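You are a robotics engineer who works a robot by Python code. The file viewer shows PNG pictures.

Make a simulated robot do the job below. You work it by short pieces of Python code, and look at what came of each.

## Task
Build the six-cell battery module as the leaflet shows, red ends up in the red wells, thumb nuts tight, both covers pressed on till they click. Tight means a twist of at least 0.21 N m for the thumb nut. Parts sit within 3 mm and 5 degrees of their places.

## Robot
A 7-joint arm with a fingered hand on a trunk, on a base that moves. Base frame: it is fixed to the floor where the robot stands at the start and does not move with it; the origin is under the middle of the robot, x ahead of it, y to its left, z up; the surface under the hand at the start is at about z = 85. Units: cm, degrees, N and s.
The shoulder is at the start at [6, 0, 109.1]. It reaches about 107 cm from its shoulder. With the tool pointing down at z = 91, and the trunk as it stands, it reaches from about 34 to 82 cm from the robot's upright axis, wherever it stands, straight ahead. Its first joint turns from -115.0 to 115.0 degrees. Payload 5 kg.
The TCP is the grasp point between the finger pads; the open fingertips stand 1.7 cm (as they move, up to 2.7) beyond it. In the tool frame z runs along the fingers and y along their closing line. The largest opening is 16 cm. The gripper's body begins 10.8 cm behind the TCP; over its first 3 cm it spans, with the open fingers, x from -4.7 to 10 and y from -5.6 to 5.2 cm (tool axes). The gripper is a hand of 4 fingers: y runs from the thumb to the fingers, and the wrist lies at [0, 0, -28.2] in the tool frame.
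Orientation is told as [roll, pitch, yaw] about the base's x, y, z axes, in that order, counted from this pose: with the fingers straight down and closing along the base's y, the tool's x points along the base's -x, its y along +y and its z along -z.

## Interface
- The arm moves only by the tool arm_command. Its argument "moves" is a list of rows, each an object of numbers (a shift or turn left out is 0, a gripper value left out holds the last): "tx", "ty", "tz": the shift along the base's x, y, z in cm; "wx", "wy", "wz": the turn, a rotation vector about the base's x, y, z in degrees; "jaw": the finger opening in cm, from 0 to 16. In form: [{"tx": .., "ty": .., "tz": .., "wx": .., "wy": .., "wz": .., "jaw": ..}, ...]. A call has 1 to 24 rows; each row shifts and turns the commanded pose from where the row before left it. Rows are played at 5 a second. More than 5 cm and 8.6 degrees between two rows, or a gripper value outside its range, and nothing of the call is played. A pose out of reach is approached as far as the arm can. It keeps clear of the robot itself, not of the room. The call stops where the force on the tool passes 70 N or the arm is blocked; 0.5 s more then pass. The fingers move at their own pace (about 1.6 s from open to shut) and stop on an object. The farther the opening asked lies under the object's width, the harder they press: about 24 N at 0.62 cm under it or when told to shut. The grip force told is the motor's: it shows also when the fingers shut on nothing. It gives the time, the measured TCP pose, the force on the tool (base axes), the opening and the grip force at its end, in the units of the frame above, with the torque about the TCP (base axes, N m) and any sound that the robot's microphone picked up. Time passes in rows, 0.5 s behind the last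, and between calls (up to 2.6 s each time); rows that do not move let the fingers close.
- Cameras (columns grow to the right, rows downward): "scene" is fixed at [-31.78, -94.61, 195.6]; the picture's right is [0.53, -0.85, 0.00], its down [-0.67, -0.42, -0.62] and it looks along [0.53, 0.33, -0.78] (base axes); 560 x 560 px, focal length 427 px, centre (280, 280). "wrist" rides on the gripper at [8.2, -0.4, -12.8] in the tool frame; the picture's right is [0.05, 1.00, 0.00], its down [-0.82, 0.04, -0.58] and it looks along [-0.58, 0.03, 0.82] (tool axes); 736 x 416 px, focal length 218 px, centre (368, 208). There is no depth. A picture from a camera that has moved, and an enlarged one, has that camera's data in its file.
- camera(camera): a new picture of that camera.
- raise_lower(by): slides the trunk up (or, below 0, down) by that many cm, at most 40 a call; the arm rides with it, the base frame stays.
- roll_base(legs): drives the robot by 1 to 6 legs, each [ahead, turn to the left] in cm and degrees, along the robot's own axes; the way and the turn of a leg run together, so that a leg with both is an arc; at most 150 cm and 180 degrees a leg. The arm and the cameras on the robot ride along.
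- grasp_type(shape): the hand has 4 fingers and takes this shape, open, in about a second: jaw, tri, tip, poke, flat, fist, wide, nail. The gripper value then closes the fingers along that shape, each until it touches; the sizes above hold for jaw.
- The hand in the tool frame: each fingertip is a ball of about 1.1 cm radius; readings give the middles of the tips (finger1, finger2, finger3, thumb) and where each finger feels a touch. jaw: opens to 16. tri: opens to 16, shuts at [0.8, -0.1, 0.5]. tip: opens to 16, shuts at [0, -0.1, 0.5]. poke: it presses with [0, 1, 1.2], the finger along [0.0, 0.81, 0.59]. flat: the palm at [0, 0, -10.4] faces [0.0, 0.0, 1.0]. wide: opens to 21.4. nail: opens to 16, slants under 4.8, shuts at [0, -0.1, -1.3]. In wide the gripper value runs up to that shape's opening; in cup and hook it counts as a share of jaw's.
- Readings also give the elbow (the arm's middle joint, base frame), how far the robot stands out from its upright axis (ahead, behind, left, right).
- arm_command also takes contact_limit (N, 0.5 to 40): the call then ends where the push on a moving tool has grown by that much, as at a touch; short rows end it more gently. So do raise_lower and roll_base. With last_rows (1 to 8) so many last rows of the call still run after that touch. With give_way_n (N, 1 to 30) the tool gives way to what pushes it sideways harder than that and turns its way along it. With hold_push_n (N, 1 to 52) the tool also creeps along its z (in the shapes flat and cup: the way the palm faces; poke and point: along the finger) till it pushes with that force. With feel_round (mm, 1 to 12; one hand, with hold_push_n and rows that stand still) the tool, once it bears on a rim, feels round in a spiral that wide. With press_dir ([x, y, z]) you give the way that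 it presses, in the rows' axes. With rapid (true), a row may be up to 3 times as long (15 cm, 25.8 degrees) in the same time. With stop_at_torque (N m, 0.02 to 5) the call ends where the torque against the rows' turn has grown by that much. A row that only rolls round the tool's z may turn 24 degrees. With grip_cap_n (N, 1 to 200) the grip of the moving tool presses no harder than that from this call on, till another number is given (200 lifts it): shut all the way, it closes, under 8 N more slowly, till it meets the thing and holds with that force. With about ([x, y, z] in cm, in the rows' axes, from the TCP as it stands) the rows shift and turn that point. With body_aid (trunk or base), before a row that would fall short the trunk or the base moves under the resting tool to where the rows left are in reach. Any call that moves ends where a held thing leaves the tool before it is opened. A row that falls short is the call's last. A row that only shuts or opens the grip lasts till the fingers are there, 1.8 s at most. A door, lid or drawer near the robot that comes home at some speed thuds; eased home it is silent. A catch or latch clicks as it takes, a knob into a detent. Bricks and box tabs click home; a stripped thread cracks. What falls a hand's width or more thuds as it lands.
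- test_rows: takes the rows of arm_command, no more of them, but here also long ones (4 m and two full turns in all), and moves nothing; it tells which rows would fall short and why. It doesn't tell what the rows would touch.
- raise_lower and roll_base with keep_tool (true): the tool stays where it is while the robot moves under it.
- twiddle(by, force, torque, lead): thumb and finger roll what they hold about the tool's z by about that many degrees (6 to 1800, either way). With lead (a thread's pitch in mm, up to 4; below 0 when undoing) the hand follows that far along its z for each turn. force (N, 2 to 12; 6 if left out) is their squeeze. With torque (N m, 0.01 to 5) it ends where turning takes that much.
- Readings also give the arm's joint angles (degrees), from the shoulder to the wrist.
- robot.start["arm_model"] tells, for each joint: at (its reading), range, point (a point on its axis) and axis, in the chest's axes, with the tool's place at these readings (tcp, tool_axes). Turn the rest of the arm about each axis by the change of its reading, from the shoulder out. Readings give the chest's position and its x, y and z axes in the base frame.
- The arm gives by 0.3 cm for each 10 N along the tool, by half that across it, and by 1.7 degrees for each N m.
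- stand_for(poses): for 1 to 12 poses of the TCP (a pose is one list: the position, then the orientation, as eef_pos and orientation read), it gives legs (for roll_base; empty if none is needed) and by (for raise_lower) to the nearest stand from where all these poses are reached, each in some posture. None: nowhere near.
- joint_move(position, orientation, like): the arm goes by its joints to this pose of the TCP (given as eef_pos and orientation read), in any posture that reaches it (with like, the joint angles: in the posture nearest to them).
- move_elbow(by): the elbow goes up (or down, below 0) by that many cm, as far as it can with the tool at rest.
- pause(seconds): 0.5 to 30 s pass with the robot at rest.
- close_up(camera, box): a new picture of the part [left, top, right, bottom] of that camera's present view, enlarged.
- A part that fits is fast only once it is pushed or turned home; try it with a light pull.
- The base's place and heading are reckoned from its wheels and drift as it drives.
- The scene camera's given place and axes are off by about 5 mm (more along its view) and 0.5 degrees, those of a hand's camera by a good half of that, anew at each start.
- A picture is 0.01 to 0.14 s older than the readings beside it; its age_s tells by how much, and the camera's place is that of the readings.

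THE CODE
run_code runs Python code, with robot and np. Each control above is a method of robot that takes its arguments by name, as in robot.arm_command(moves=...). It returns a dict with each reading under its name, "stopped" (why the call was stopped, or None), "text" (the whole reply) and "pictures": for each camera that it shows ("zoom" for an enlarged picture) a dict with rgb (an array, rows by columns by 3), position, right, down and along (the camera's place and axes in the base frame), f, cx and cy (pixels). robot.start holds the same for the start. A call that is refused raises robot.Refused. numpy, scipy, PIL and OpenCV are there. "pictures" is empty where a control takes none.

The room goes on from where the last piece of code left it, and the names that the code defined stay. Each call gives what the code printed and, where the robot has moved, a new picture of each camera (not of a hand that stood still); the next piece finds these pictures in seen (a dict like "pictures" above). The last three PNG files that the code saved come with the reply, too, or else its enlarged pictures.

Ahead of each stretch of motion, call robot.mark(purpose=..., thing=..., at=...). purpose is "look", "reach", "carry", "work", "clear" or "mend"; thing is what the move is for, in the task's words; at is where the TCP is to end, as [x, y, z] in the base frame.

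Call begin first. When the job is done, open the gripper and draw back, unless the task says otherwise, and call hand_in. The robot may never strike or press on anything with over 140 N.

Request:
begin()

```text
The code runs in /workdir/runs/start0.
time_s: 0.0
eef_pos: [45.86, -16.72, 118.31]
orientation: [0.0, 0.0, -0.1]
contact_force: [-0.6, -0.8, 1.4]
moment: [-0.02, 0.0, 0.0]
finger_gap: 16.0
grip_force: 0.2
shape: jaw
fingertips: [[2.99, 9.06, 0.69], [0.06, 8.98, 0.63], [-3.0, 9.08, 0.71], [0.0, -9.13, 0.43]]
joint angles: [16.4, -0.3, -6.4, 97.9, -30.4, 99.0, -143.2]
elbow: [9.24, -1.4, 147.79]
trunk travel left (down, up): [-70.0, 29.0]
robot x, y, heading: [-0.05, 0.0, 0.0]
stands out: [52.5, 30.2, 34.5, 34.5]
chest position: [0.0, 0.0, 109.08]
chest axes: [[1.0, 0.0, 0.0], [0.0, 1.0, 0.0], [0.0, 0.0, 1.0]]
at 0 s; pictures: scene, wrist
```

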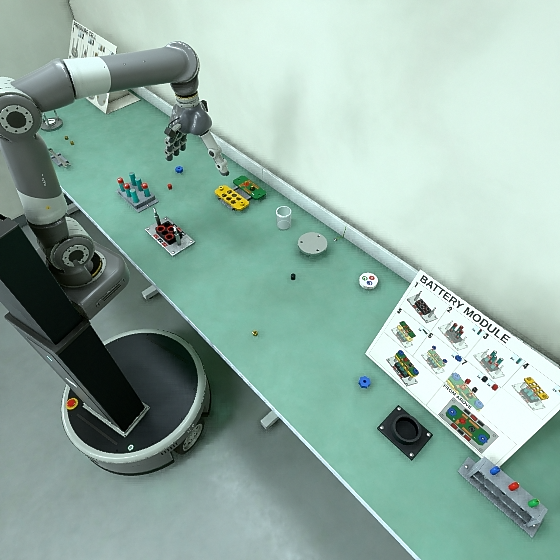

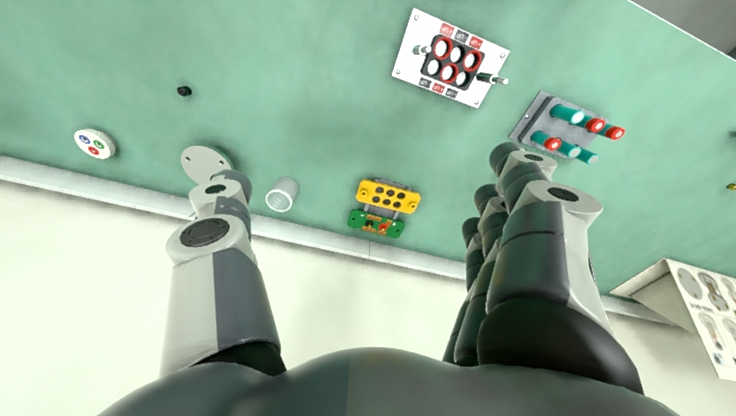

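```python
from PIL import Image
import json
def save(p,name,scale=1):
    im=Image.fromarray(p['rgb'].astype(np.uint8))
    if scale!=1: im=im.resize((int(im.width*scale),int(im.height*scale)),Image.LANCZOS)
    im.save(name)
def zoom(cam,box,name):
    r=robot.close_up(camera=cam,box=box)
    p=r['pictures']['zoom']
    save(p,name)
    return p
z1=zoom('scene',[360,260,560,470],'z1.png')
print(z1['rgb'].shape,{k:v for k,v in z1.items() if k!='rgb'})
z2=zoom('scene',[395,275,485,365],'z2.png')
z3=zoom('scene',[465,320,560,415],'z3.png')
print(robot.start.keys())
print(robot.start['arm_model'])
```

```text
(560, 560, 3) {'position': array([-31.78, -94.61, 195.6 ]), 'right': array([ 0.529 , -0.8486,  0.    ]), 'down': array([-0.666 , -0.4152, -0.6197]), 'along': array([ 0.5259,  0.3278, -0.7848]), 'f': 1138.6, 'cx': -186.7, 'cy': 53.3, 'age_s': 0.035}
dict_keys(['stopped', 'text', 'time_s', 'eef_pos', 'orientation', 'contact_force', 'moment', 'finger_gap', 'grip_force', 'shape', 'fingertips', 'joint angles', 'elbow', 'trunk travel left (down, up)', 'robot x, y, heading', 'stands out', 'chest position', 'chest axes', 'pictures', 'arm_model'])
{'at': [16.38, -0.32, -6.45, 97.94, -30.39, 99.0, -143.18], 'range': [[-112.0, 112.0], [-18.0, 155.0], [-147.0, 147.0], [2.0, 147.0], [-164.0, 164.0], [-164.0, 164.0], [-172.0, 172.0]], 'point': [[6.0, 0.0, -9.99], [6.0, 0.0, 0.01], [5.94, 0.02, 11.61], [9.44, -1.48, 38.72], [21.41, -6.52, 40.96], [45.83, -16.8, 37.42], [45.83, -16.8, 30.41]], 'axis': [[0.0, 0.0, -1.0], [0.282, 0.9594, 0.0], [-0.0053, 0.0015, 1.0], [0.388, 0.9216, 0.0006], [0.9135, -0.3845, -0.1328], [0.6932, 0.5189, -0.5002], [0.0, 0.0, -1.0]], 'slides': [False, False, False, False, False, False, False], 'tcp': [45.83, -16.8, 9.24], 'tool_axes': [[-1.0, 0.0001, 0.0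], [0.0001, 1.0, 0.0], [0.0, 0.0, -1.0]]}
at 0 s; pictures: z1.png, z2.png, z3.png
```

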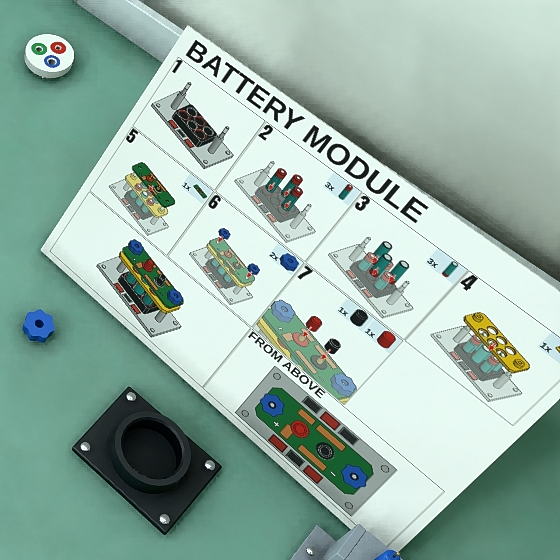

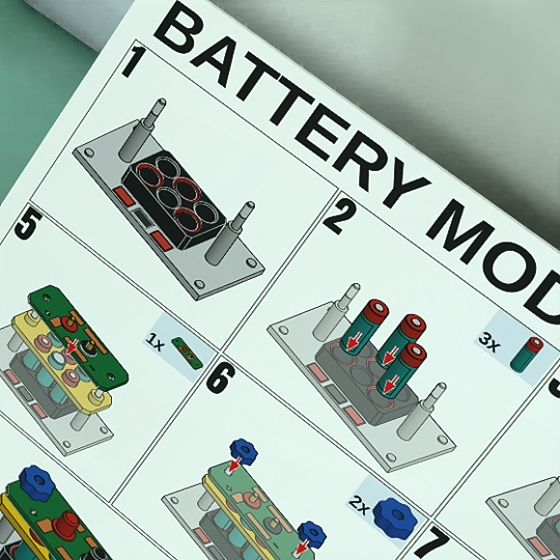

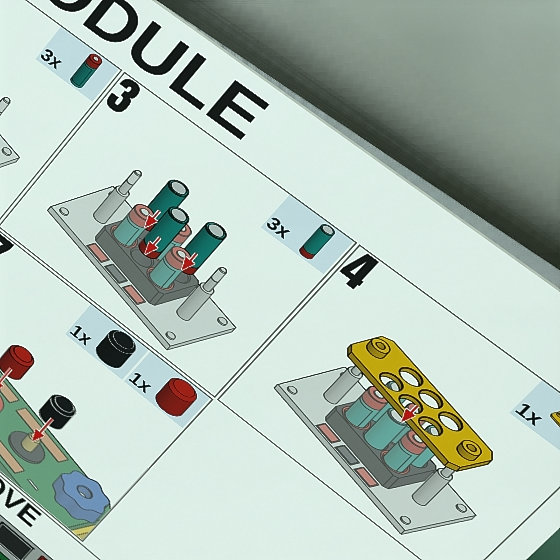

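```python
z1=zoom('scene',[375,315,465,405],'z1.png')
z2=zoom('scene',[435,355,505,425],'z2.png')
z3=zoom('scene',[430,385,510,465],'z3.png')
```

```text
at 0 s; pictures: z1.png, z2.png, z3.png
```

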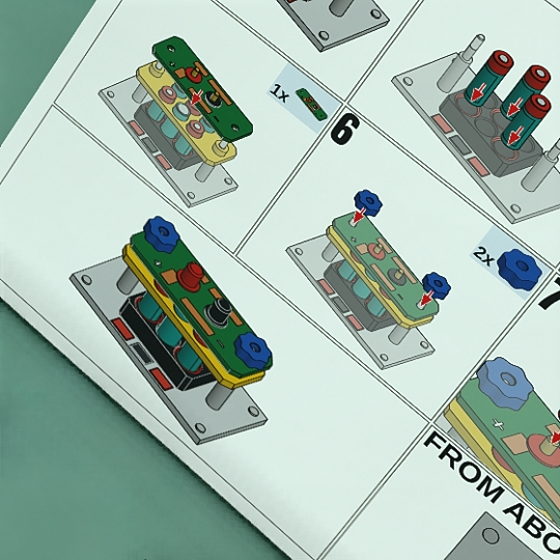

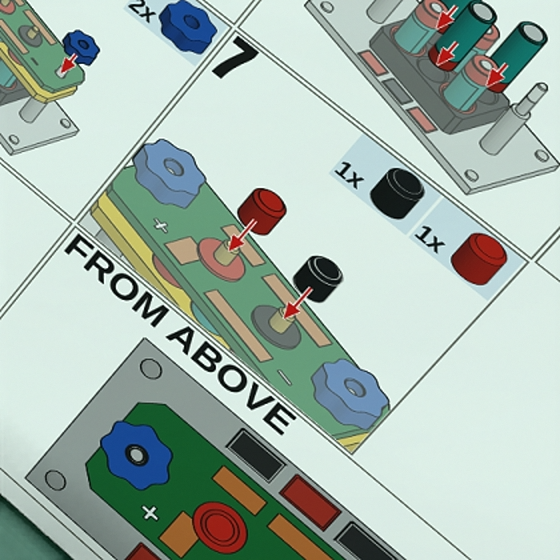

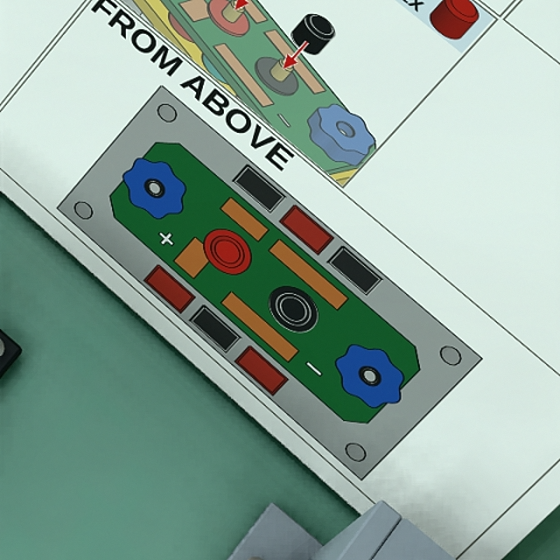

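```python
z1=zoom('scene',[105,155,205,255],'z1.png')
z2=zoom('scene',[200,160,280,240],'z2.png')
z3=zoom('scene',[235,190,395,350],'z3.png')
```

```text
at 0 s; pictures: z1.png, z2.png, z3.png
```

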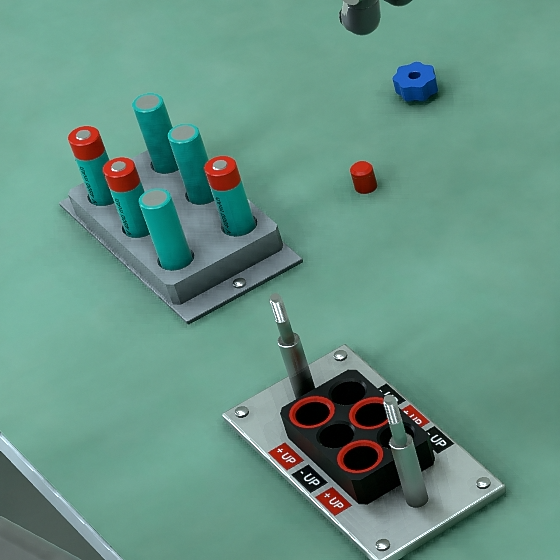

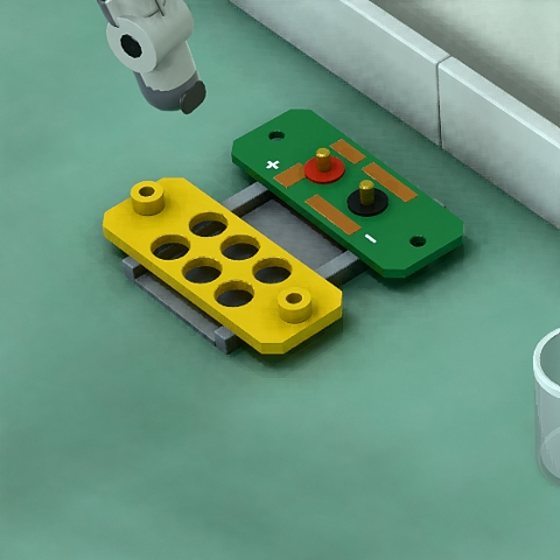

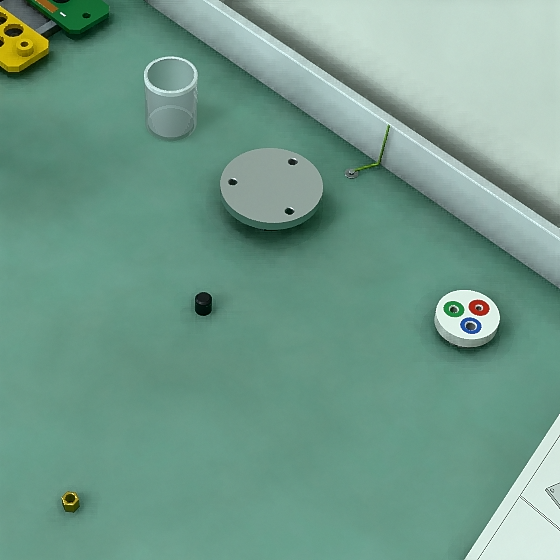

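```python
w1=zoom('wrist',[385,0,520,115],'z1.png')
w2=zoom('wrist',[500,70,640,180],'z2.png')
w3=zoom('wrist',[335,160,435,250],'z3.png')
for p in (w1,w2,w3): print(p['rgb'].shape,{k:v for k,v in p.items() if k!='rgb'})
print({k:v for k,v in robot.start['pictures']['wrist'].items() if k!='rgb'})
```

```text
(416, 736, 3) {'position': array([ 37.64, -17.24, 131.1 ]), 'right': array([-0.0513,  0.9987,  0.0012]), 'down': array([0.8158, 0.0412, 0.5768]), 'along': array([ 0.5761,  0.0306, -0.8168]), 'f': 787.2, 'cx': 62.3, 'cy': 752.4, 'age_s': 0.043}
(416, 736, 3) {'position': array([ 37.64, -17.24, 131.1 ]), 'right': array([-0.0513,  0.9987,  0.0012]), 'down': array([0.8158, 0.0412, 0.5768]), 'along': array([ 0.5761,  0.0306, -0.8168]), 'f': 823.0, 'cx': -395.9, 'cy': 521.9, 'age_s': 0.043}
(416, 736, 3) {'position': array([ 37.64, -17.24, 131.1 ]), 'right': array([-0.0513,  0.9987,  0.0012]), 'down': array([0.8158, 0.0412, 0.5768]), 'along': array([ 0.5761,  0.0306, -0.8168]), 'f': 1005.9, 'cx': 289.4, 'cy': 221.9, 'age_s': 0.043}
{'position': array([ 37.64, -17.24, 131.1 ]), 'right': array([-0.0513,  0.9987,  0.0012]), 'down': array([0.8158, 0.0412, 0.5768]), 'along': array([ 0.5761,  0.0306, -0.8168]), 'f': 217.6, 'cx': 368.0, 'cy': 208.0, 'age_s': 0.043}
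at 0 s; pictures: z1.png, z2.png, z3.png
```

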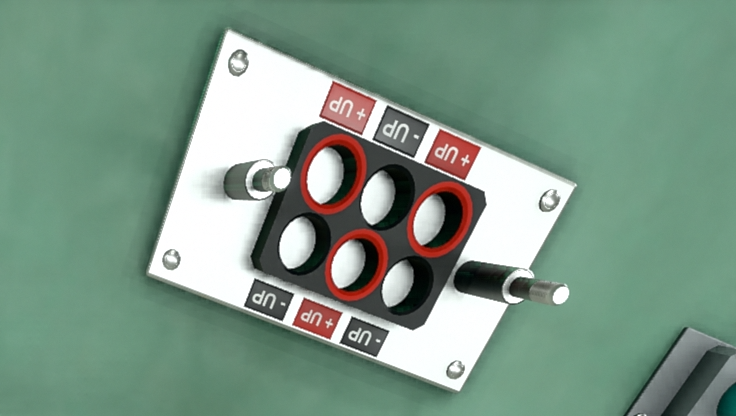

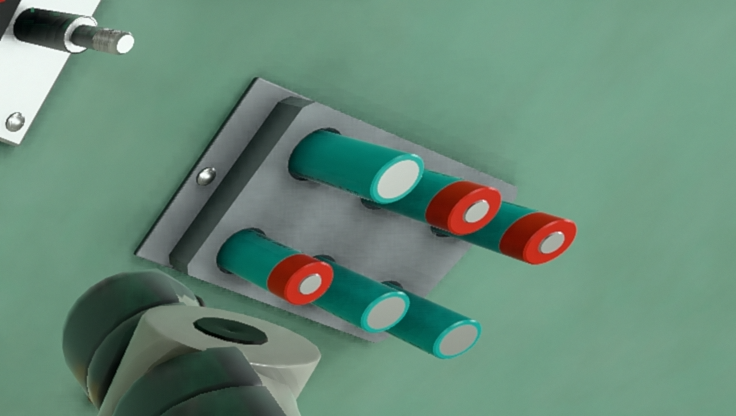

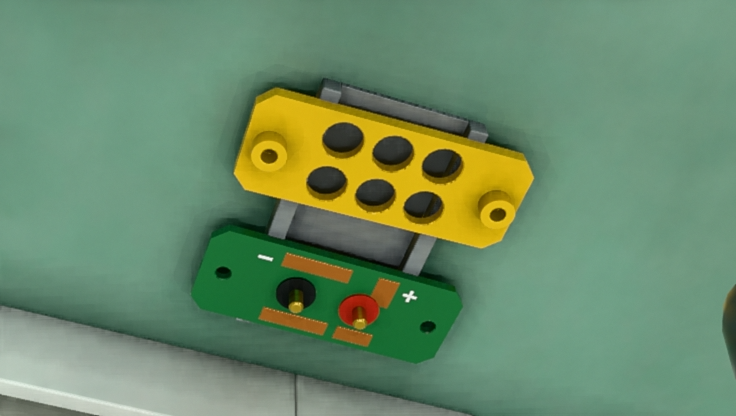

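```python
def ray(p,u,v):
    d=np.array(p['along'])+np.array(p['right'])*(u-p['cx'])/p['f']+np.array(p['down'])*(v-p['cy'])/p['f']
    return np.array(p['position'],float),d/np.linalg.norm(d)
def tri(*obs):
    A=np.zeros((3,3));b=np.zeros(3);rs=[]
    for p,u,v in obs:
        o,d=ray(p,u,v);M=np.eye(3)-np.outer(d,d);A+=M;b+=M@o;rs.append((o,d))
    X=np.linalg.solve(A,b)
    return X,[round(float(np.linalg.norm(np.cross(X-o,d))),2) for o,d in rs]
def onz(p,u,v,z):
    o,d=ray(p,u,v);return o+d*(z-o[2])/d[2]
def proj(p,X):
    d=np.array(X)-np.array(p['position']);zz=d@np.array(p['along'])
    return np.array([p['cx']+p['f']*(d@np.array(p['right']))/zz,p['cy']+p['f']*(d@np.array(p['down']))/zz])
np.set_printoptions(precision=2,suppress=True,linewidth=150)
s1=robot.close_up(camera='scene',box=[105,155,205,255])['pictures']['zoom']
s2=robot.close_up(camera='scene',box=[200,160,280,240])['pictures']['zoom']
s3=robot.close_up(camera='scene',box=[235,190,395,350])['pictures']['zoom']
S0=robot.start['pictures']['scene'];W0=robot.start['pictures']['wrist']
pairs={'scr_near_L':((549,200),(241,412)),'scr_far_L':((455,370),(340,355)),'scr_far_R':((171,259),(484,483)),'scr_near_R':((238,62),(382,545)),
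'postL':((560,294),(276,299)),'postR':((281,178),(390,399)),'wNL':((441,219),(311,411)),'wNR':((333,174),(360,457)),'wFM':((357,265),(372,412)),'wFL':((408,286),(347,392)),'wNM':((387,197),(335,436))}
for k,(a,b) in pairs.items(): print(k,*tri((w1,*a),(s1,*b)))
pairs={'cNR':((398,178),(155,199)),'cNM':((476,210),(119,166)),'cNL':((552,242),(83,135)),'cFR':((310,283),(221,165)),'cFM':((385,313),(184,133)),'cFL':((457,340),(148,102)),'scr':((206,176),(239,283))}
for k,(a,b) in pairs.items(): print(k,*tri((w2,*a),(s1,*b)))
pairs={'yR':((269,155),(294,298)),'yL':((497,214),(147,191)),'gR':((223,272),(418,241)),'gL':((428,327),(276,135)),'tblk':((296,306),(367,185)),'tred':((360,323),(323,153))}
for k,(a,b) in pairs.items(): print(k,*tri((w3,*a),(s2,*b)))
print('black cover',tri((W0,183,91),(s3,203,298)))
print('red cover',onz(s1,362,170,87),'nutL',onz(s1,415,75,86.5),'nutR',onz(S0,365,381,86.5))
save(W0,'z1.png',2)
```

```text
scr_near_L [36.85  5.45 85.28] [0.55, 0.55]
scr_far_L [44.4   3.68 85.02] [0.52, 0.52]
scr_far_R [ 40.26 -12.    84.95] [0.5, 0.5]
scr_near_R [ 32.73 -10.08  85.17] [0.5, 0.5]
postL [40.13  2.81 93.83] [0.59, 0.59]
postR [36.96 -9.27 93.82] [0.51, 0.51]
wNL [37.9  -0.24 87.39] [0.55, 0.55]
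wNR [36.52 -5.5  87.2 ] [0.53, 0.53]
wFM [39.91 -3.53 87.25] [0.55, 0.55]
wFL [40.62 -0.78 87.04] [0.54, 0.54]
wNM [37.21 -2.8  87.06] [0.52, 0.52]
cNR [44.5  17.78 92.36] [0.6, 0.6]
cNM [45.51 21.79 92.72] [0.56, 0.56]
cNL [46.63 26.13 92.77] [0.56, 0.56]
cFR [49.33 16.47 92.37] [0.6, 0.6]
cFM [50.43 20.7  92.59] [0.58, 0.58]
cFL [51.39 24.71 92.93] [0.54, 0.54]
scr [46.37 14.57 84.92] [0.58, 0.58]
yR [ 65.23 -16.92  86.45] [0.26, 0.26]
yL [68.75 -4.27 85.84] [0.26, 0.26]
gR [ 73.99 -19.22  85.18] [0.18, 0.18]
gL [78.02 -6.64 84.6 ] [0.12, 0.12]
tblk [ 75.4  -14.89  86.29] [0.17, 0.17]
tred [ 76.64 -11.03  86.09] [0.13, 0.13]
black cover (array([ 45.28, -51.25,  85.88]), [0.43, 0.43])
red cover [58.26 12.6  87.  ] nutL [68.94 16.94 86.5 ] nutR [ 23.71 -87.5   86.5 ]
at 0 s; pictures: z1.png
```

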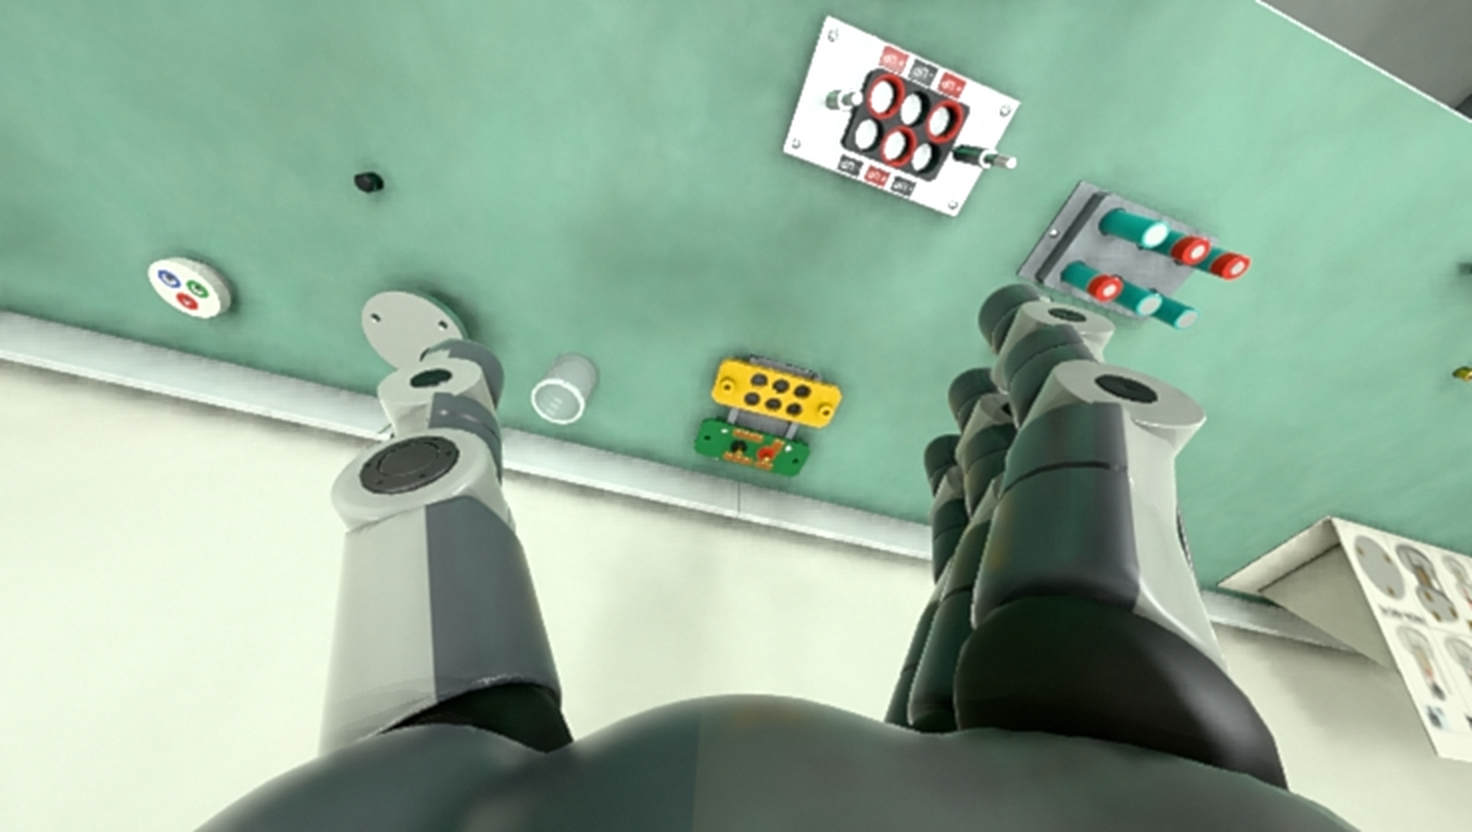

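```python
a=zoom('scene',[30,10,190,170],'z1.png')
b=zoom('scene',[345,361,385,401],'z2.png')
c=zoom('scene',[155,158,195,198],'z3.png')
```

```text
at 0 s; pictures: z1.png, z2.png, z3.png
```

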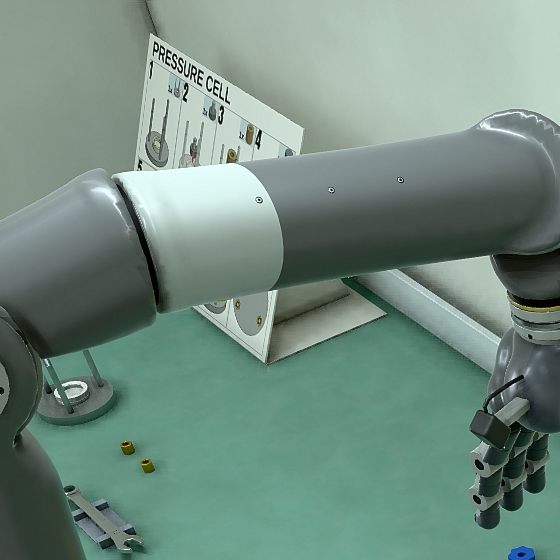

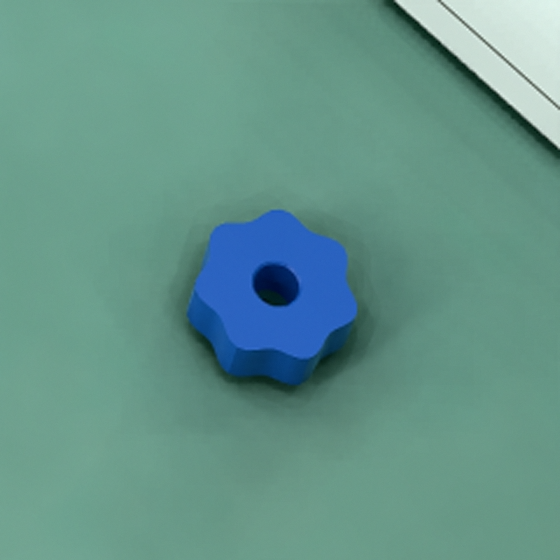

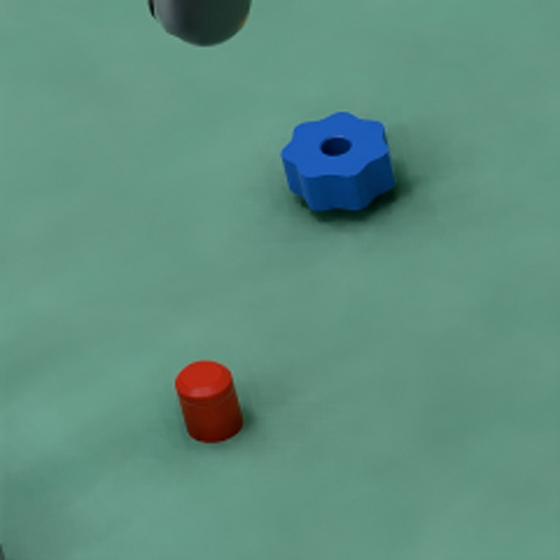

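```python
from scipy.spatial.transform import Rotation as Rot
import pickle
R0=np.diag([-1.,1.,-1.])
def Rtool(o): return Rot.from_euler('xyz',o,degrees=True).as_matrix()@R0
LOG=[]
def show(r,keys=('time_s','eef_pos','orientation','contact_force','moment','finger_gap','grip_force','fingertips','joint angles','stopped')):
    global last
    last=r;LOG.append({k:v for k,v in r.items() if k!='pictures'})
    print('; '.join(f"{k}: {r.get(k)}" for k in keys))
    for line in r['text'].split('\n'):
        if any(w in line.lower() for w in ('sound','touch','click','thud','short','heard','stop')): print('  >>',line)
# hi-res reference pictures from the start pose (robot standing)
def hz(cam,u,v,half):
    return robot.close_up(camera=cam,box=[u-half,v-half,u+half,v+half])['pictures']['zoom']
W0z={'base':hz('wrist',452,58,58),'rack':hz('wrist',575,125,55),'plates':hz('wrist',383,208,45),'blk':hz('wrist',183,91,35),'disc':hz('wrist',95,143,35)}
S0z={'base':hz('scene',170,232,35),'rack':hz('scene',136,192,35),'plates':hz('scene',240,193,35),'blk':hz('scene',293,277,35),'disc':hz('scene',368,281,35)}
robot.mark(purpose='reach',thing='red-up cell',at=[49.3,16.5,92])
r=robot.grasp_type(shape='tip');show(r);print(r['text'])
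for tgt in ([49.3,16.5,92],[36.5,-5.5,93],[37,-9.3,95]):
  for yaw in (30,-60,-15):
    d=np.array(tgt)-np.array(r['eef_pos'])
    t=robot.test_rows(moves=[dict(tx=d[0],ty=d[1],tz=d[2],wz=yaw)])
    print(tgt,yaw,t['text'])
```

```text
time_s: 0.9; eef_pos: [45.86, -16.72, 118.31]; orientation: [0.0, 0.0, -0.1]; contact_force: [-0.3, -0.1, -0.6]; moment: [0.01, 0.02, 0.0]; finger_gap: 16.0; grip_force: 0.0; fingertips: [[2.93, 12.35, -1.45], [0.06, 8.98, 0.63], [-3.01, 12.42, -1.43], [-0.02, -9.28, 0.36]]; joint angles: [16.4, -0.3, -6.5, 97.9, -30.4, 99.0, -143.2]; stopped: None
time_s: 0.9
eef_pos: [45.86, -16.72, 118.31]
orientation: [0.0, 0.0, -0.1]
contact_force: [-0.3, -0.1, -0.6]
moment: [0.01, 0.02, 0.0]
finger_gap: 16.0
grip_force: 0.0
shape: tip
fingertips: [[2.93, 12.35, -1.45], [0.06, 8.98, 0.63], [-3.01, 12.42, -1.43], [-0.02, -9.28, 0.36]]
joint angles: [16.4, -0.3, -6.5, 97.9, -30.4, 99.0, -143.2]
elbow: [9.24, -1.4, 147.79]
trunk travel left (down, up): [-70.0, 29.0]
robot x, y, heading: [-0.05, 0.0, 0.0]
stands out: [52.5, 30.2, 34.5, 34.5]
chest position: [0.0, 0.0, 109.08]
chest axes: [[1.0, 0.0, 0.0], [0.0, 1.0, 0.0], [0.0, 0.0, 1.0]]
[49.3, 16.5, 92] 30 every row is in reach
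fingertips at the last pose, as now bent (base frame): [[40.5, 25.7, 93.4], [44.8, 24.2, 91.3], [45.7, 28.7, 93.4], [53.9, 8.4, 91.6]]
[49.3, 16.5, 92] -60 every row is in reach
fingertips at the last pose, as now bent (base frame): [[58.5, 25.2, 93.4], [57.1, 20.9, 91.3], [61.5, 20.0, 93.4], [41.2, 11.8, 91.6]]
[49.3, 16.5, 92] -15 every row is in reach
fingertips at the last pose, as now bent (base frame): [[49.6, 29.2, 93.4], [51.6, 25.1, 91.3], [55.4, 27.6, 93.4], [46.9, 7.4, 91.6]]
[36.5, -5.5, 93] 30 every row is in reach
fingertips at the last pose, as now bent (base frame): [[27.7, 3.7, 94.4], [32.0, 2.2, 92.3], [32.9, 6.7, 94.4], [41.1, -13.6, 92.6]]
[36.5, -5.5, 93] -60 every row is in reach
fingertips at the last pose, as now bent (base frame): [[45.7, 3.2, 94.4], [44.3, -1.1, 92.3], [48.7, -2.0, 94.4], [28.4, -10.2, 92.6]]
[36.5, -5.5, 93] -15 every row is in reach
fingertips at the last pose, as now bent (base frame): [[36.8, 7.2, 94.4], [38.8, 3.1, 92.3], [42.6, 5.6, 94.4], [34.1, -14.6, 92.6]]
[37, -9.3, 95] 30 every row is in reach
fingertips at the last pose, as now bent (base frame): [[28.2, -0.1, 96.4], [32.5, -1.6, 94.3], [33.4, 2.9, 96.4], [41.6, -17.4, 94.6]]
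[37, -9.3, 95] -60 every row is in reach
fingertips at the last pose, as now bent (base frame): [[46.2, -0.6, 96.4], [44.8, -4.9, 94.3], [49.2, -5.8, 96.4], [28.9, -14.0, 94.6]]
[37, -9.3, 95] -15 every row is in reach
fingertips at the last pose, as now bent (base frame): [[37.3, 3.4, 96.4], [39.3, -0.7, 94.3], [43.1, 1.8, 96.4], [34.6, -18.4, 94.6]]
at 1 s; pictures: scene, wrist, 027_zoom.png, 028_zoom.png, 029_zoom.png
```

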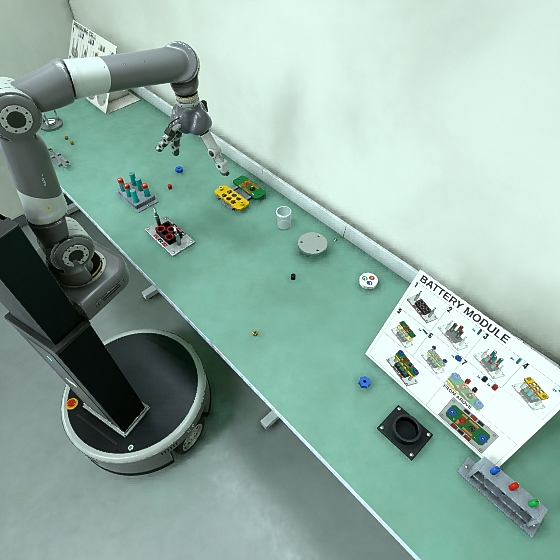

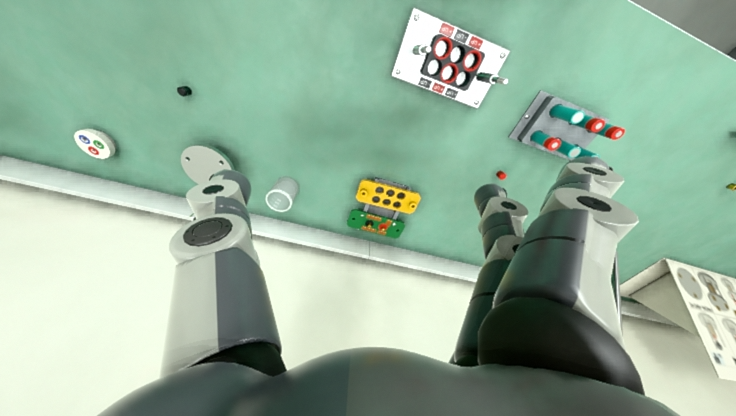

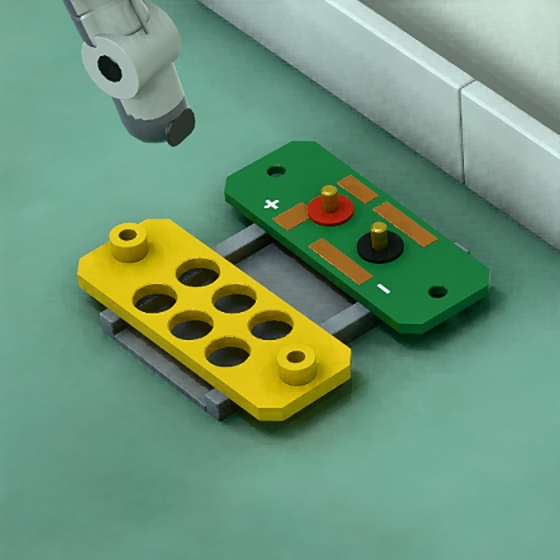

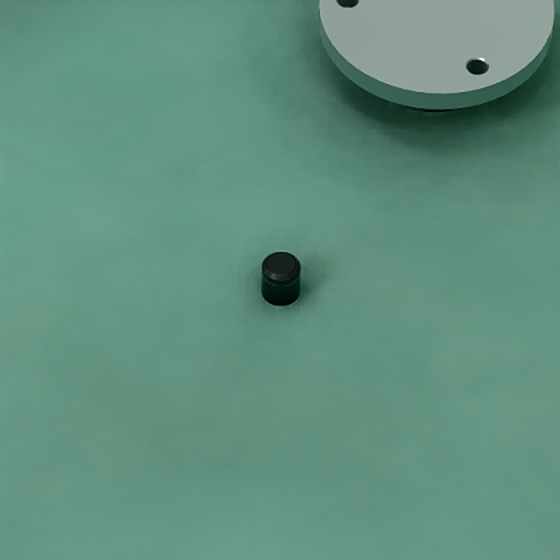

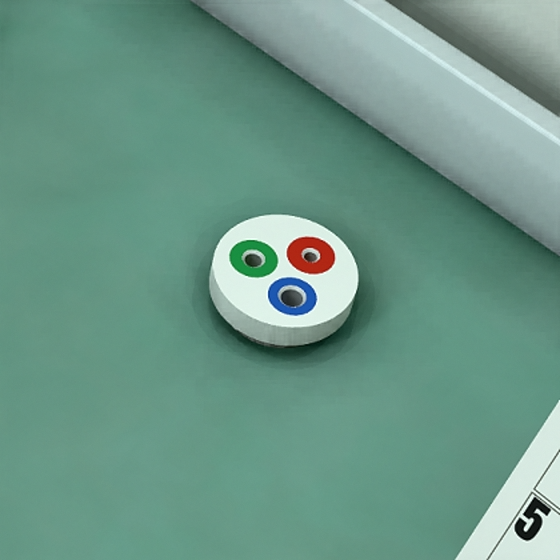

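```python
def cur():
    return np.array(last['eef_pos'],float),Rot.from_euler('xyz',last['orientation'],degrees=True)
def ROT(o):
    if isinstance(o,Rot): return o
    if np.isscalar(o): o=[0,0,o]
    return Rot.from_euler('xyz',o,degrees=True)
CMD={'p':None,'R':None,'jaw':16.0}
def rows_to(pts,ori=None,jaw=None,vmax=4.2,wmax=7.5,blend=3.0,rot_span=(0,1),jaw_span=(0,1),nmin=2,p0=None,Rs=None):
    """smooth path through waypoints (corners rounded), ease in/out"""
    pc,Rc=cur()
    if p0 is None: p0=CMD['p'] if CMD['p'] is not None else pc
    if Rs is None: Rs=CMD['R'] if CMD['R'] is not None else Rc
    P=[np.array(p0,float)]+[np.array(p,float) for p in pts]
    dense=[P[0]]
    for i in range(1,len(P)-1):
        a,b,c=P[i-1],P[i],P[i+1]
        bl=blend[i-1] if hasattr(blend,'__len__') else blend
        la=np.linalg.norm(b-a);lc=np.linalg.norm(c-b)
        s=b+(a-b)/max(la,1e-6)*min(bl,la*(0.999 if i==1 else 0.5));e=b+(c-b)/max(lc,1e-6)*min(bl,lc*(0.999 if i==len(P)-2 else 0.5))
        for t in np.linspace(0,1,20): dense.append((1-t)**2*s+2*t*(1-t)*b+t*t*e)
    dense.append(P[-1]);dense=np.array(dense)
    sl=np.r_[0,np.cumsum(np.linalg.norm(np.diff(dense,axis=0),axis=1))];L=sl[-1]
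    Re=Rs if ori is None else ROT(ori)
    rv=(Re*Rs.inv()).as_rotvec(degrees=True);ang=np.linalg.norm(rv)
    j0=CMD['jaw'];j1=j0 if jaw is None else jaw
    for n in range(nmin,200):
        k=(np.arange(n)+0.5)/n
        ramp=min(0.5,2.5/n)
        w=np.minimum(1,np.minimum(k,1-k)/ramp);w=w/w.sum();s=np.r_[0,np.cumsum(w)]
        fr=np.clip((s-rot_span[0])/(rot_span[1]-rot_span[0]),0,1)
        if (np.diff(s)*L).max()<=vmax and (np.diff(fr)*ang).max()<=wmax: break
    fj=np.clip((s-jaw_span[0])/(jaw_span[1]-jaw_span[0]),0,1)
    X=np.array([np.interp(s*L,sl,dense[:,i]) for i in range(3)]).T if L>1e-9 else np.tile(P[0],(n+1,1))
    rows=[]
    for i in range(n):
        d=X[i+1]-X[i];w=rv*(fr[i+1]-fr[i])
        row=dict(tx=float(d[0]),ty=float(d[1]),tz=float(d[2]),wx=float(w[0]),wy=float(w[1]),wz=float(w[2]))
        if jaw is not None: row['jaw']=float(j0+(j1-j0)*fj[i+1])
        rows.append(row)
    return rows,P[-1],Re,j1
def play(rows,pe=None,Re=None,j1=None,quiet=False,**kw):
    for i in range(0,len(rows),24):
        r=robot.arm_command(moves=rows[i:i+24],**kw)
        if r['stopped']: break
    show(r)
    if r['stopped'] or pe is None or 'hold_push_n' in kw or 'give_way_n' in kw: CMD['p']=None;CMD['R']=None
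    else: CMD['p']=np.array(pe,float);CMD['R']=Re
    if j1 is not None: CMD['jaw']=j1
    return r
def go(pts,ori=None,jaw=None,opts={},**kw):
    rows,pe,Re,j1=rows_to(pts,ori,jaw,**kw)
    return play(rows,pe,Re,j1,**opts)
def wz(X,half=35,name=None,cam='wrist'):
    """enlarged picture centred on a world point"""
    p=robot.camera(camera=cam)['pictures'][cam]
    u,v=proj(p,X);H,W=p['rgb'].shape[:2]
    hw=half*W/H
    u=np.clip(u,hw,W-hw);v=np.clip(v,half,H-half)
    z=robot.close_up(camera=cam,box=[float(u-hw),float(v-half),float(u+hw),float(v+half)])['pictures']['zoom']
    z['tcp']=np.array(last['eef_pos']);z['ori']=np.array(last['orientation']);z['tips']=np.array(last['fingertips']);z['cam']=cam
    if name: save(z,name)
    return z
W0z['red']=hz('wrist',501,175,35)
for z in W0z.values(): z['tcp']=np.array(last['eef_pos']);z['ori']=np.array(last['orientation']);z['cam']='wrist'
robot.mark(purpose='reach',thing='red-up cell',at=[49.3,16.5,92])
r=go([[48.6,12,110],[49.3,16.5,101]],ori=-70,jaw=4.0,blend=8)
A1=wz([47.5,21,91],70,'z1.png')
A2=wz([38.5,-3,87],45,'z2.png')
print({k:v for k,v in A1.items() if k!='rgb'})
```

```text
time_s: 4.0; eef_pos: [48.98, 16.33, 100.96]; orientation: [0.2, 0.0, -69.7]; contact_force: [1.0, 0.2, -0.1]; moment: [-0.05, -0.04, 0.0]; finger_gap: 4.33; grip_force: 8.2; fingertips: [[2.93, 12.35, -1.45], [0.03, 2.45, 0.53], [-3.01, 12.42, -1.43], [-0.01, -3.73, 0.26]]; joint angles: [-7.0, 10.1, 15.2, 112.1, -21.9, 68.2, -15.3]; stopped: None
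{'position': array([ 45.74,  23.86, 113.78]), 'right': array([0.92, 0.39, 0.  ]), 'down': array([ 0.32, -0.75,  0.58]), 'along': array([ 0.23, -0.53, -0.82]), 'f': 646.6, 'cx': 354.5, 'cy': 536.6, 'age_s': 0.027, 'tcp': array([ 48.98,  16.33, 100.96]), 'ori': array([  0.2,   0. , -69.7]), 'tips': array([[ 2.93, 12.35, -1.45],
       [ 0.03,  2.45,  0.53],
       [-3.01, 12.42, -1.43],
       [-0.01, -3.73,  0.26]]), 'cam': 'wrist'}
at 4 s; pictures: scene, wrist, z1.png, z2.png
```

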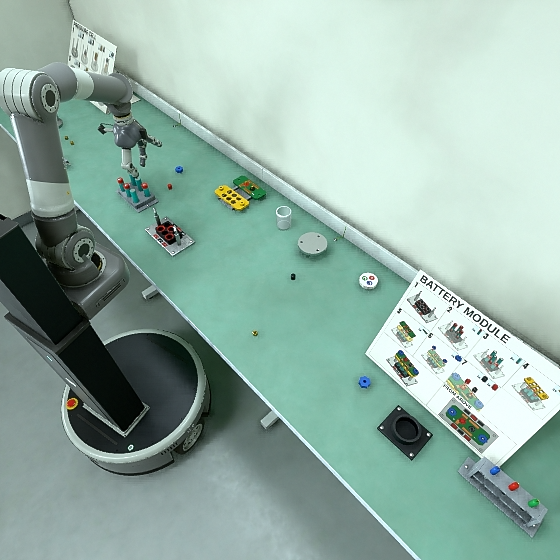

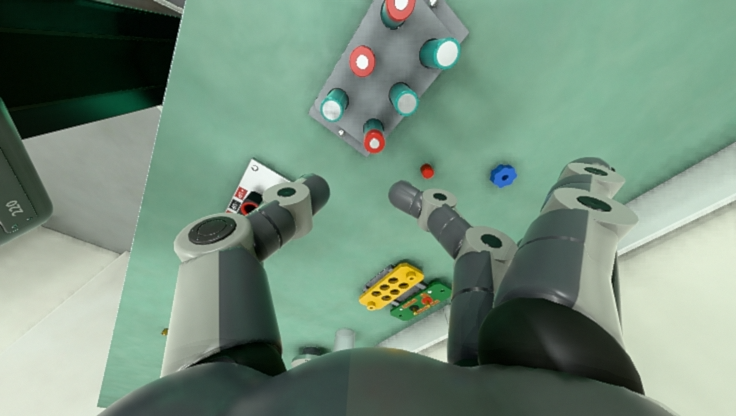

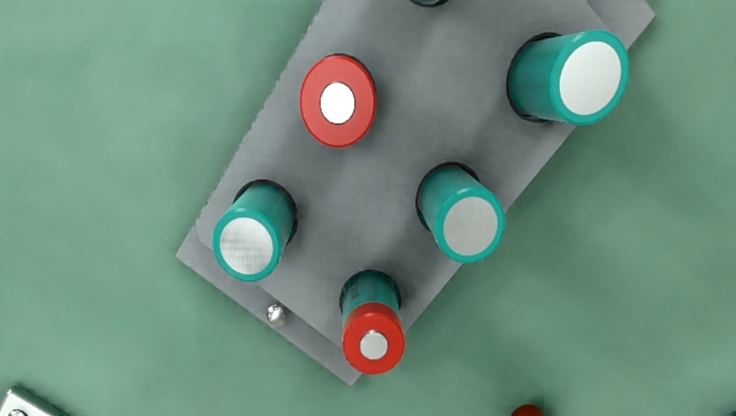

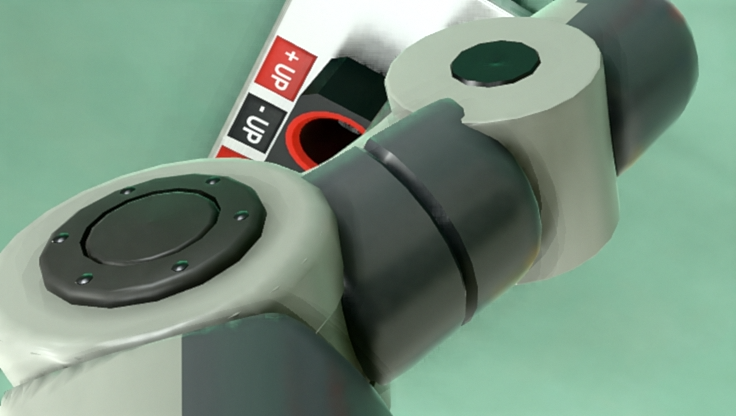

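```python
c=robot.camera(camera='wrist');print(c['text']);print(c.keys())
def box(cam,u,v,half,name=None):
    H,W=(416,736) if cam=='wrist' else (560,560)
    hw=half*W/H
    u=np.clip(u,hw,W-hw);v=np.clip(v,half,H-half)
    z=robot.close_up(camera=cam,box=[float(u-hw),float(v-half),float(u+hw),float(v+half)])['pictures']['zoom']
    z['tcp']=np.array(last['eef_pos']);z['ori']=np.array(last['orientation']);z['tips']=np.array(last['fingertips']);z['cam']=cam
    if name: save(z,name)
    return z
A3=box('wrist',362,190,40,'z1.png')
A4=box('wrist',405,290,36,'z2.png')
A5=box('wrist',465,175,36)
A6=box('wrist',410,35,36)
A7=box('wrist',370,120,45)
A8=box('wrist',250,180,35)
Sa=wz([49,16.3,103],45,'z3.png',cam='scene')
print(A3['position'],A3['right'],A3['along'])
```

```text
taken
dict_keys(['stopped', 'text', 'taken', 'pictures'])
[ 45.74  23.86 113.78] [0.92 0.39 0.  ] [ 0.23 -0.53 -0.82]
at 4 s; pictures: z1.png, z2.png, z3.png
```

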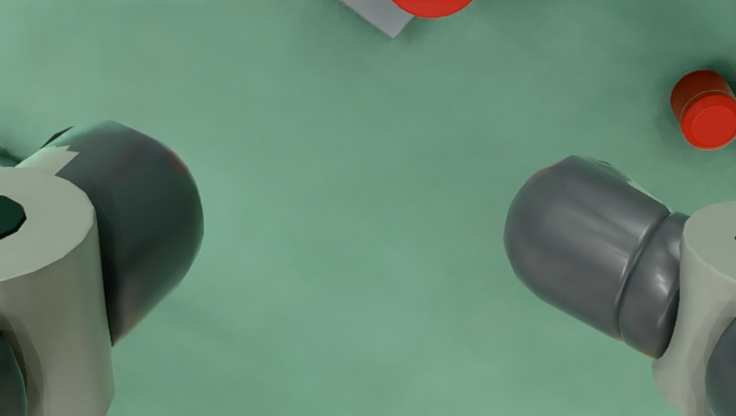

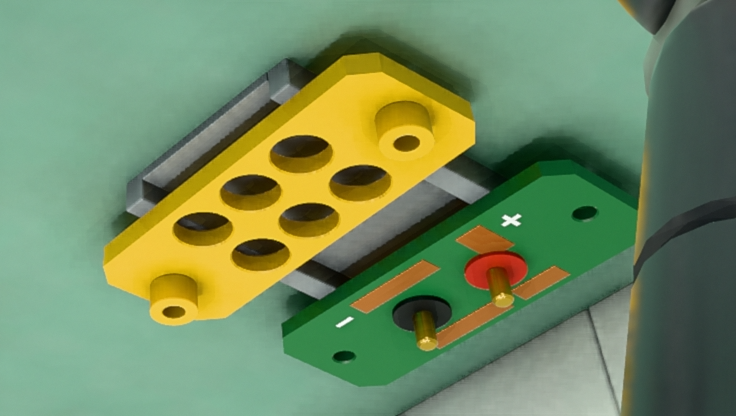

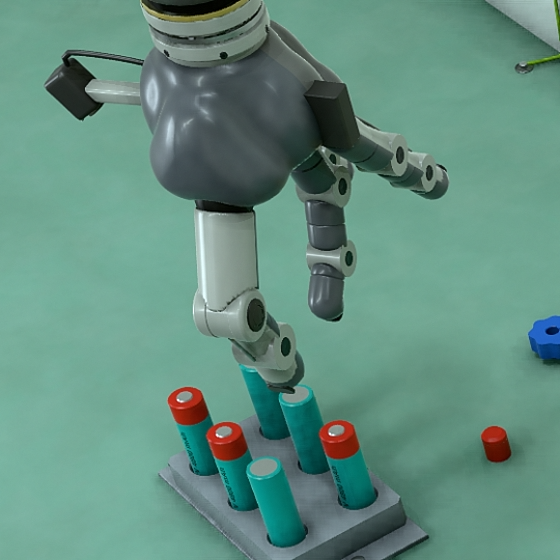

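```python
from scipy import ndimage as ndi, optimize as opt
from PIL import ImageDraw
import cv2
def projN(p,X):
    d=np.array(X)-np.array(p['position']);zz=d@np.array(p['along'])
    return np.stack([p['cx']+p['f']*(d@np.array(p['right']))/zz,p['cy']+p['f']*(d@np.array(p['down']))/zz],-1)
def samp(p,uv):
    if 'sm' not in p: p['sm']=cv2.GaussianBlur(p['rgb'].astype(np.float32),(0,0),0.8)
    sh=uv.shape[:-1];q=uv.reshape(-1,2)
    return np.stack([ndi.map_coordinates(p['sm'][...,c],[q[:,1]-0.5,q[:,0]-0.5],order=1,mode='nearest') for c in range(3)],-1).reshape(sh+(3,))
def circ(p,u,v,z,r,srch=0.15,rtol=0.12,ang=None,fixr=False):
    X0=onz(p,u,v,z);th=np.linspace(0,2*np.pi,72,endpoint=False) if ang is None else np.radians(np.linspace(ang[0],ang[1],48))
    e=np.stack([np.cos(th),np.sin(th),0*th],-1)
    px=np.linalg.norm(X0-p['position'])/p['f'];dl=1.3*px
    def sc(q):
        C=X0+np.array([q[0],q[1],0]);rr=r if fixr else q[2]
        if abs(rr-r)>rtol*r+1e-9 or max(abs(q[0]),abs(q[1]))>srch*1.3: return 0
        a=samp(p,projN(p,C+e*(rr+dl)));b=samp(p,projN(p,C+e*(rr-dl)))
        return -np.mean(np.sqrt(np.linalg.norm(a-b,axis=1)))
    g=np.linspace(-srch,srch,9)
    cand=sorted([(sc([a,b,rr]),a,b,rr) for a in g for b in g for rr in ([r] if fixr else r*np.linspace(1-rtol*.8,1+rtol*.8,5))])[:2]
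    best=None
    for c in cand:
        x0=np.array(c[1:]);o=opt.minimize(sc,x0,method='Nelder-Mead',options=dict(xatol=2e-3,fatol=1e-3,initial_simplex=np.vstack([x0,x0+np.eye(3)*0.02])))
        if best is None or o.fun<best.fun: best=o
    C=X0+np.array([best.x[0],best.x[1],0]);rr=r if fixr else best.x[2]
    uv=proj(p,C);p.setdefault('ov',[]).append(projN(p,C+e*rr))
    return uv,rr,-best.fun
def ov(p,name,scale=1.5,extra=()):
    im=Image.fromarray(p['rgb'].astype(np.uint8));im=im.resize((int(im.width*scale),int(im.height*scale)),Image.LANCZOS);d=ImageDraw.Draw(im)
    for c in list(p.get('ov',[]))+list(extra):
        for q in np.atleast_2d(c)[::2 if len(np.atleast_2d(c))>40 else 1]: d.ellipse([q[0]*scale-1,q[1]*scale-1,q[0]*scale+1,q[1]*scale+1],fill=(255,0,255))
    if name: im.save(name)
    return im
def sheet(ims,name,cols=2):
    w=max(i.width for i in ims);h=max(i.height for i in ims);n=len(ims)
    S=Image.new('RGB',(w*cols,h*((n+cols-1)//cols)))
    for k,i in enumerate(ims): S.paste(i,((k%cols)*w,(k//cols)*h))
    S.save(name)
def mapto(pa,u,v,pb):
    return pb['cx']+(u-pa['cx'])*pb['f']/pa['f'],pb['cy']+(v-pa['cy'])*pb['f']/pa['f']
OBS=[]  # (feature, view id, picture, u, v)
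def add(name,view,p,u,v,z=None,r=None,src=None,**kw):
    if src is not None: u,v=mapto(src,u,v,p)
    if r is not None:
        uv,rr,s=circ(p,u,v,z,r,**kw);print(f'{name}@{view} d=({uv[0]-u:.1f},{uv[1]-v:.1f}) r={rr:.3f} s={s:.1f}');u,v=uv
    else: p.setdefault('ov',[]).append(np.array([[u,v]]))
    OBS.append((name,view,p,float(u),float(v)))
rc={'cNR':0.7,'cFM':0.7,'cFL':0.7,'cNM':0.41,'cNL':0.41,'cFR':0.41}
for k,(a,b) in {'cNR':((398,178),(155,199)),'cNM':((476,210),(119,166)),'cNL':((552,242),(83,135)),'cFR':((310,283),(221,165)),'cFM':((385,313),(184,133)),'cFL':((457,340),(148,102))}.items():
    add(k,'W0',W0z['rack'],*a,92.3,rc[k],src=w2,rtol=.2);add(k,'S',S0z['rack'],*b,92.3,rc[k],src=s1,rtol=.2)
for k,a in {'cNR':(246,245),'cNM':(338,103),'cFR':(374,345),'cFM':(470,226),'cFL':(590,78)}.items(): add(k,'A',A1,*a,92.3,rc[k],rtol=.2)
for k,(a,b,c,z,r_) in {'yR':((269,155),(294,298),(173,312),88,.36),'yL':((497,214),(147,191),(407,144),88,.36),'gR':((223,272),(418,241),(344,357),87,.4),'gL':((428,327),(276,135),(585,213),87,.4)}.items():
    add(k,'W0',W0z['plates'],*a,z,r_,src=w3,rtol=.2);add(k,'S',S0z['plates'],*b,z,r_,src=s2,rtol=.2);add(k,'A',A4,*c,z,r_,rtol=.2)
for k,(a,b) in {'wNL':((441,219),(311,411)),'wNR':((333,174),(360,457)),'wFM':((357,265),(372,412))}.items():
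    add(k,'W0',W0z['base'],*a,87.2,1.05,src=w1);add(k,'S',S0z['base'],*b,87.2,1.05,src=s1)
for k,(a,b) in {'postL':((560,294),(276,299)),'postR':((281,178),(390,399))}.items():
    add(k,'W0',W0z['base'],*a,93.8,.28,src=w1,rtol=.25);add(k,'S',S0z['base'],*b,93.8,.28,src=s1,rtol=.25)
sheet([ov(p,None,1) for p in (W0z['rack'],A1,W0z['plates'],A4,W0z['base'],A5)],'z1.png')
sheet([ov(p,None,1) for p in (S0z['rack'],S0z['plates'],S0z['base'],A8)],'z2.png')
sheet([ov(p,None,1) for p in (A6,A7,W0z['red'],W0z['blk'],W0z['disc'])],'z3.png')
```

```text
cNR@W0 d=(-0.0,1.6) r=0.817 s=12.2
cNR@S d=(-0.8,-1.1) r=0.789 s=8.0
cNM@W0 d=(1.0,1.8) r=0.484 s=13.2
cNM@S d=(-1.1,0.8) r=0.492 s=10.6
cNL@W0 d=(0.5,0.9) r=0.492 s=12.7
cNL@S d=(-0.2,0.1) r=0.492 s=10.6
cFR@W0 d=(0.6,1.6) r=0.483 s=12.6
cFR@S d=(-1.9,0.4) r=0.492 s=10.6
cFM@W0 d=(1.0,0.2) r=0.815 s=10.2
cFM@S d=(-1.3,-0.1) r=0.785 s=7.9
cFL@W0 d=(1.1,0.2) r=0.806 s=9.6
cFL@S d=(-0.8,0.3) r=0.785 s=7.9
cNR@A d=(0.4,1.7) r=0.817 s=12.2
cNM@A d=(-0.5,0.5) r=0.459 s=15.1
cFR@A d=(-0.2,0.9) r=0.465 s=12.4
cFM@A d=(0.3,0.9) r=0.820 s=10.8
cFL@A d=(0.1,1.2) r=0.816 s=13.4
yR@W0 d=(0.2,1.4) r=0.421 s=11.8
yR@S d=(0.0,0.4) r=0.427 s=11.9
yR@A d=(0.9,0.2) r=0.416 s=11.5
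yL@W0 d=(0.9,0.9) r=0.419 s=12.0
yL@S d=(-0.3,0.7) r=0.420 s=12.3
yL@A d=(-0.3,-0.4) r=0.422 s=11.7
gR@W0 d=(0.0,1.0) r=0.430 s=8.1
gR@S d=(0.2,0.7) r=0.438 s=8.6
gR@A d=(-0.1,-1.0) r=0.413 s=8.4
gL@W0 d=(-0.3,-0.3) r=0.417 s=7.8
gL@S d=(0.8,1.4) r=0.432 s=7.4
gL@A d=(-0.5,-0.1) r=0.415 s=8.4
wNL@W0 d=(-3.2,1.2) r=1.090 s=12.9
wNL@S d=(1.3,3.4) r=1.073 s=10.6
wNR@W0 d=(-1.3,1.2) r=1.093 s=13.3
wNR@S d=(1.0,1.5) r=1.069 s=10.7
wFM@W0 d=(-2.2,0.3) r=1.089 s=13.0
wFM@S d=(-0.1,3.9) r=1.066 s=10.4
postL@W0 d=(1.0,1.3) r=0.319 s=13.9
postL@S d=(-0.9,2.5) r=0.210 s=6.3
postR@W0 d=(1.3,0.7) r=0.332 s=15.6
postR@S d=(-0.3,0.2) r=0.350 s=8.6
at 4 s; pictures: z1.png, z2.png, z3.png
```

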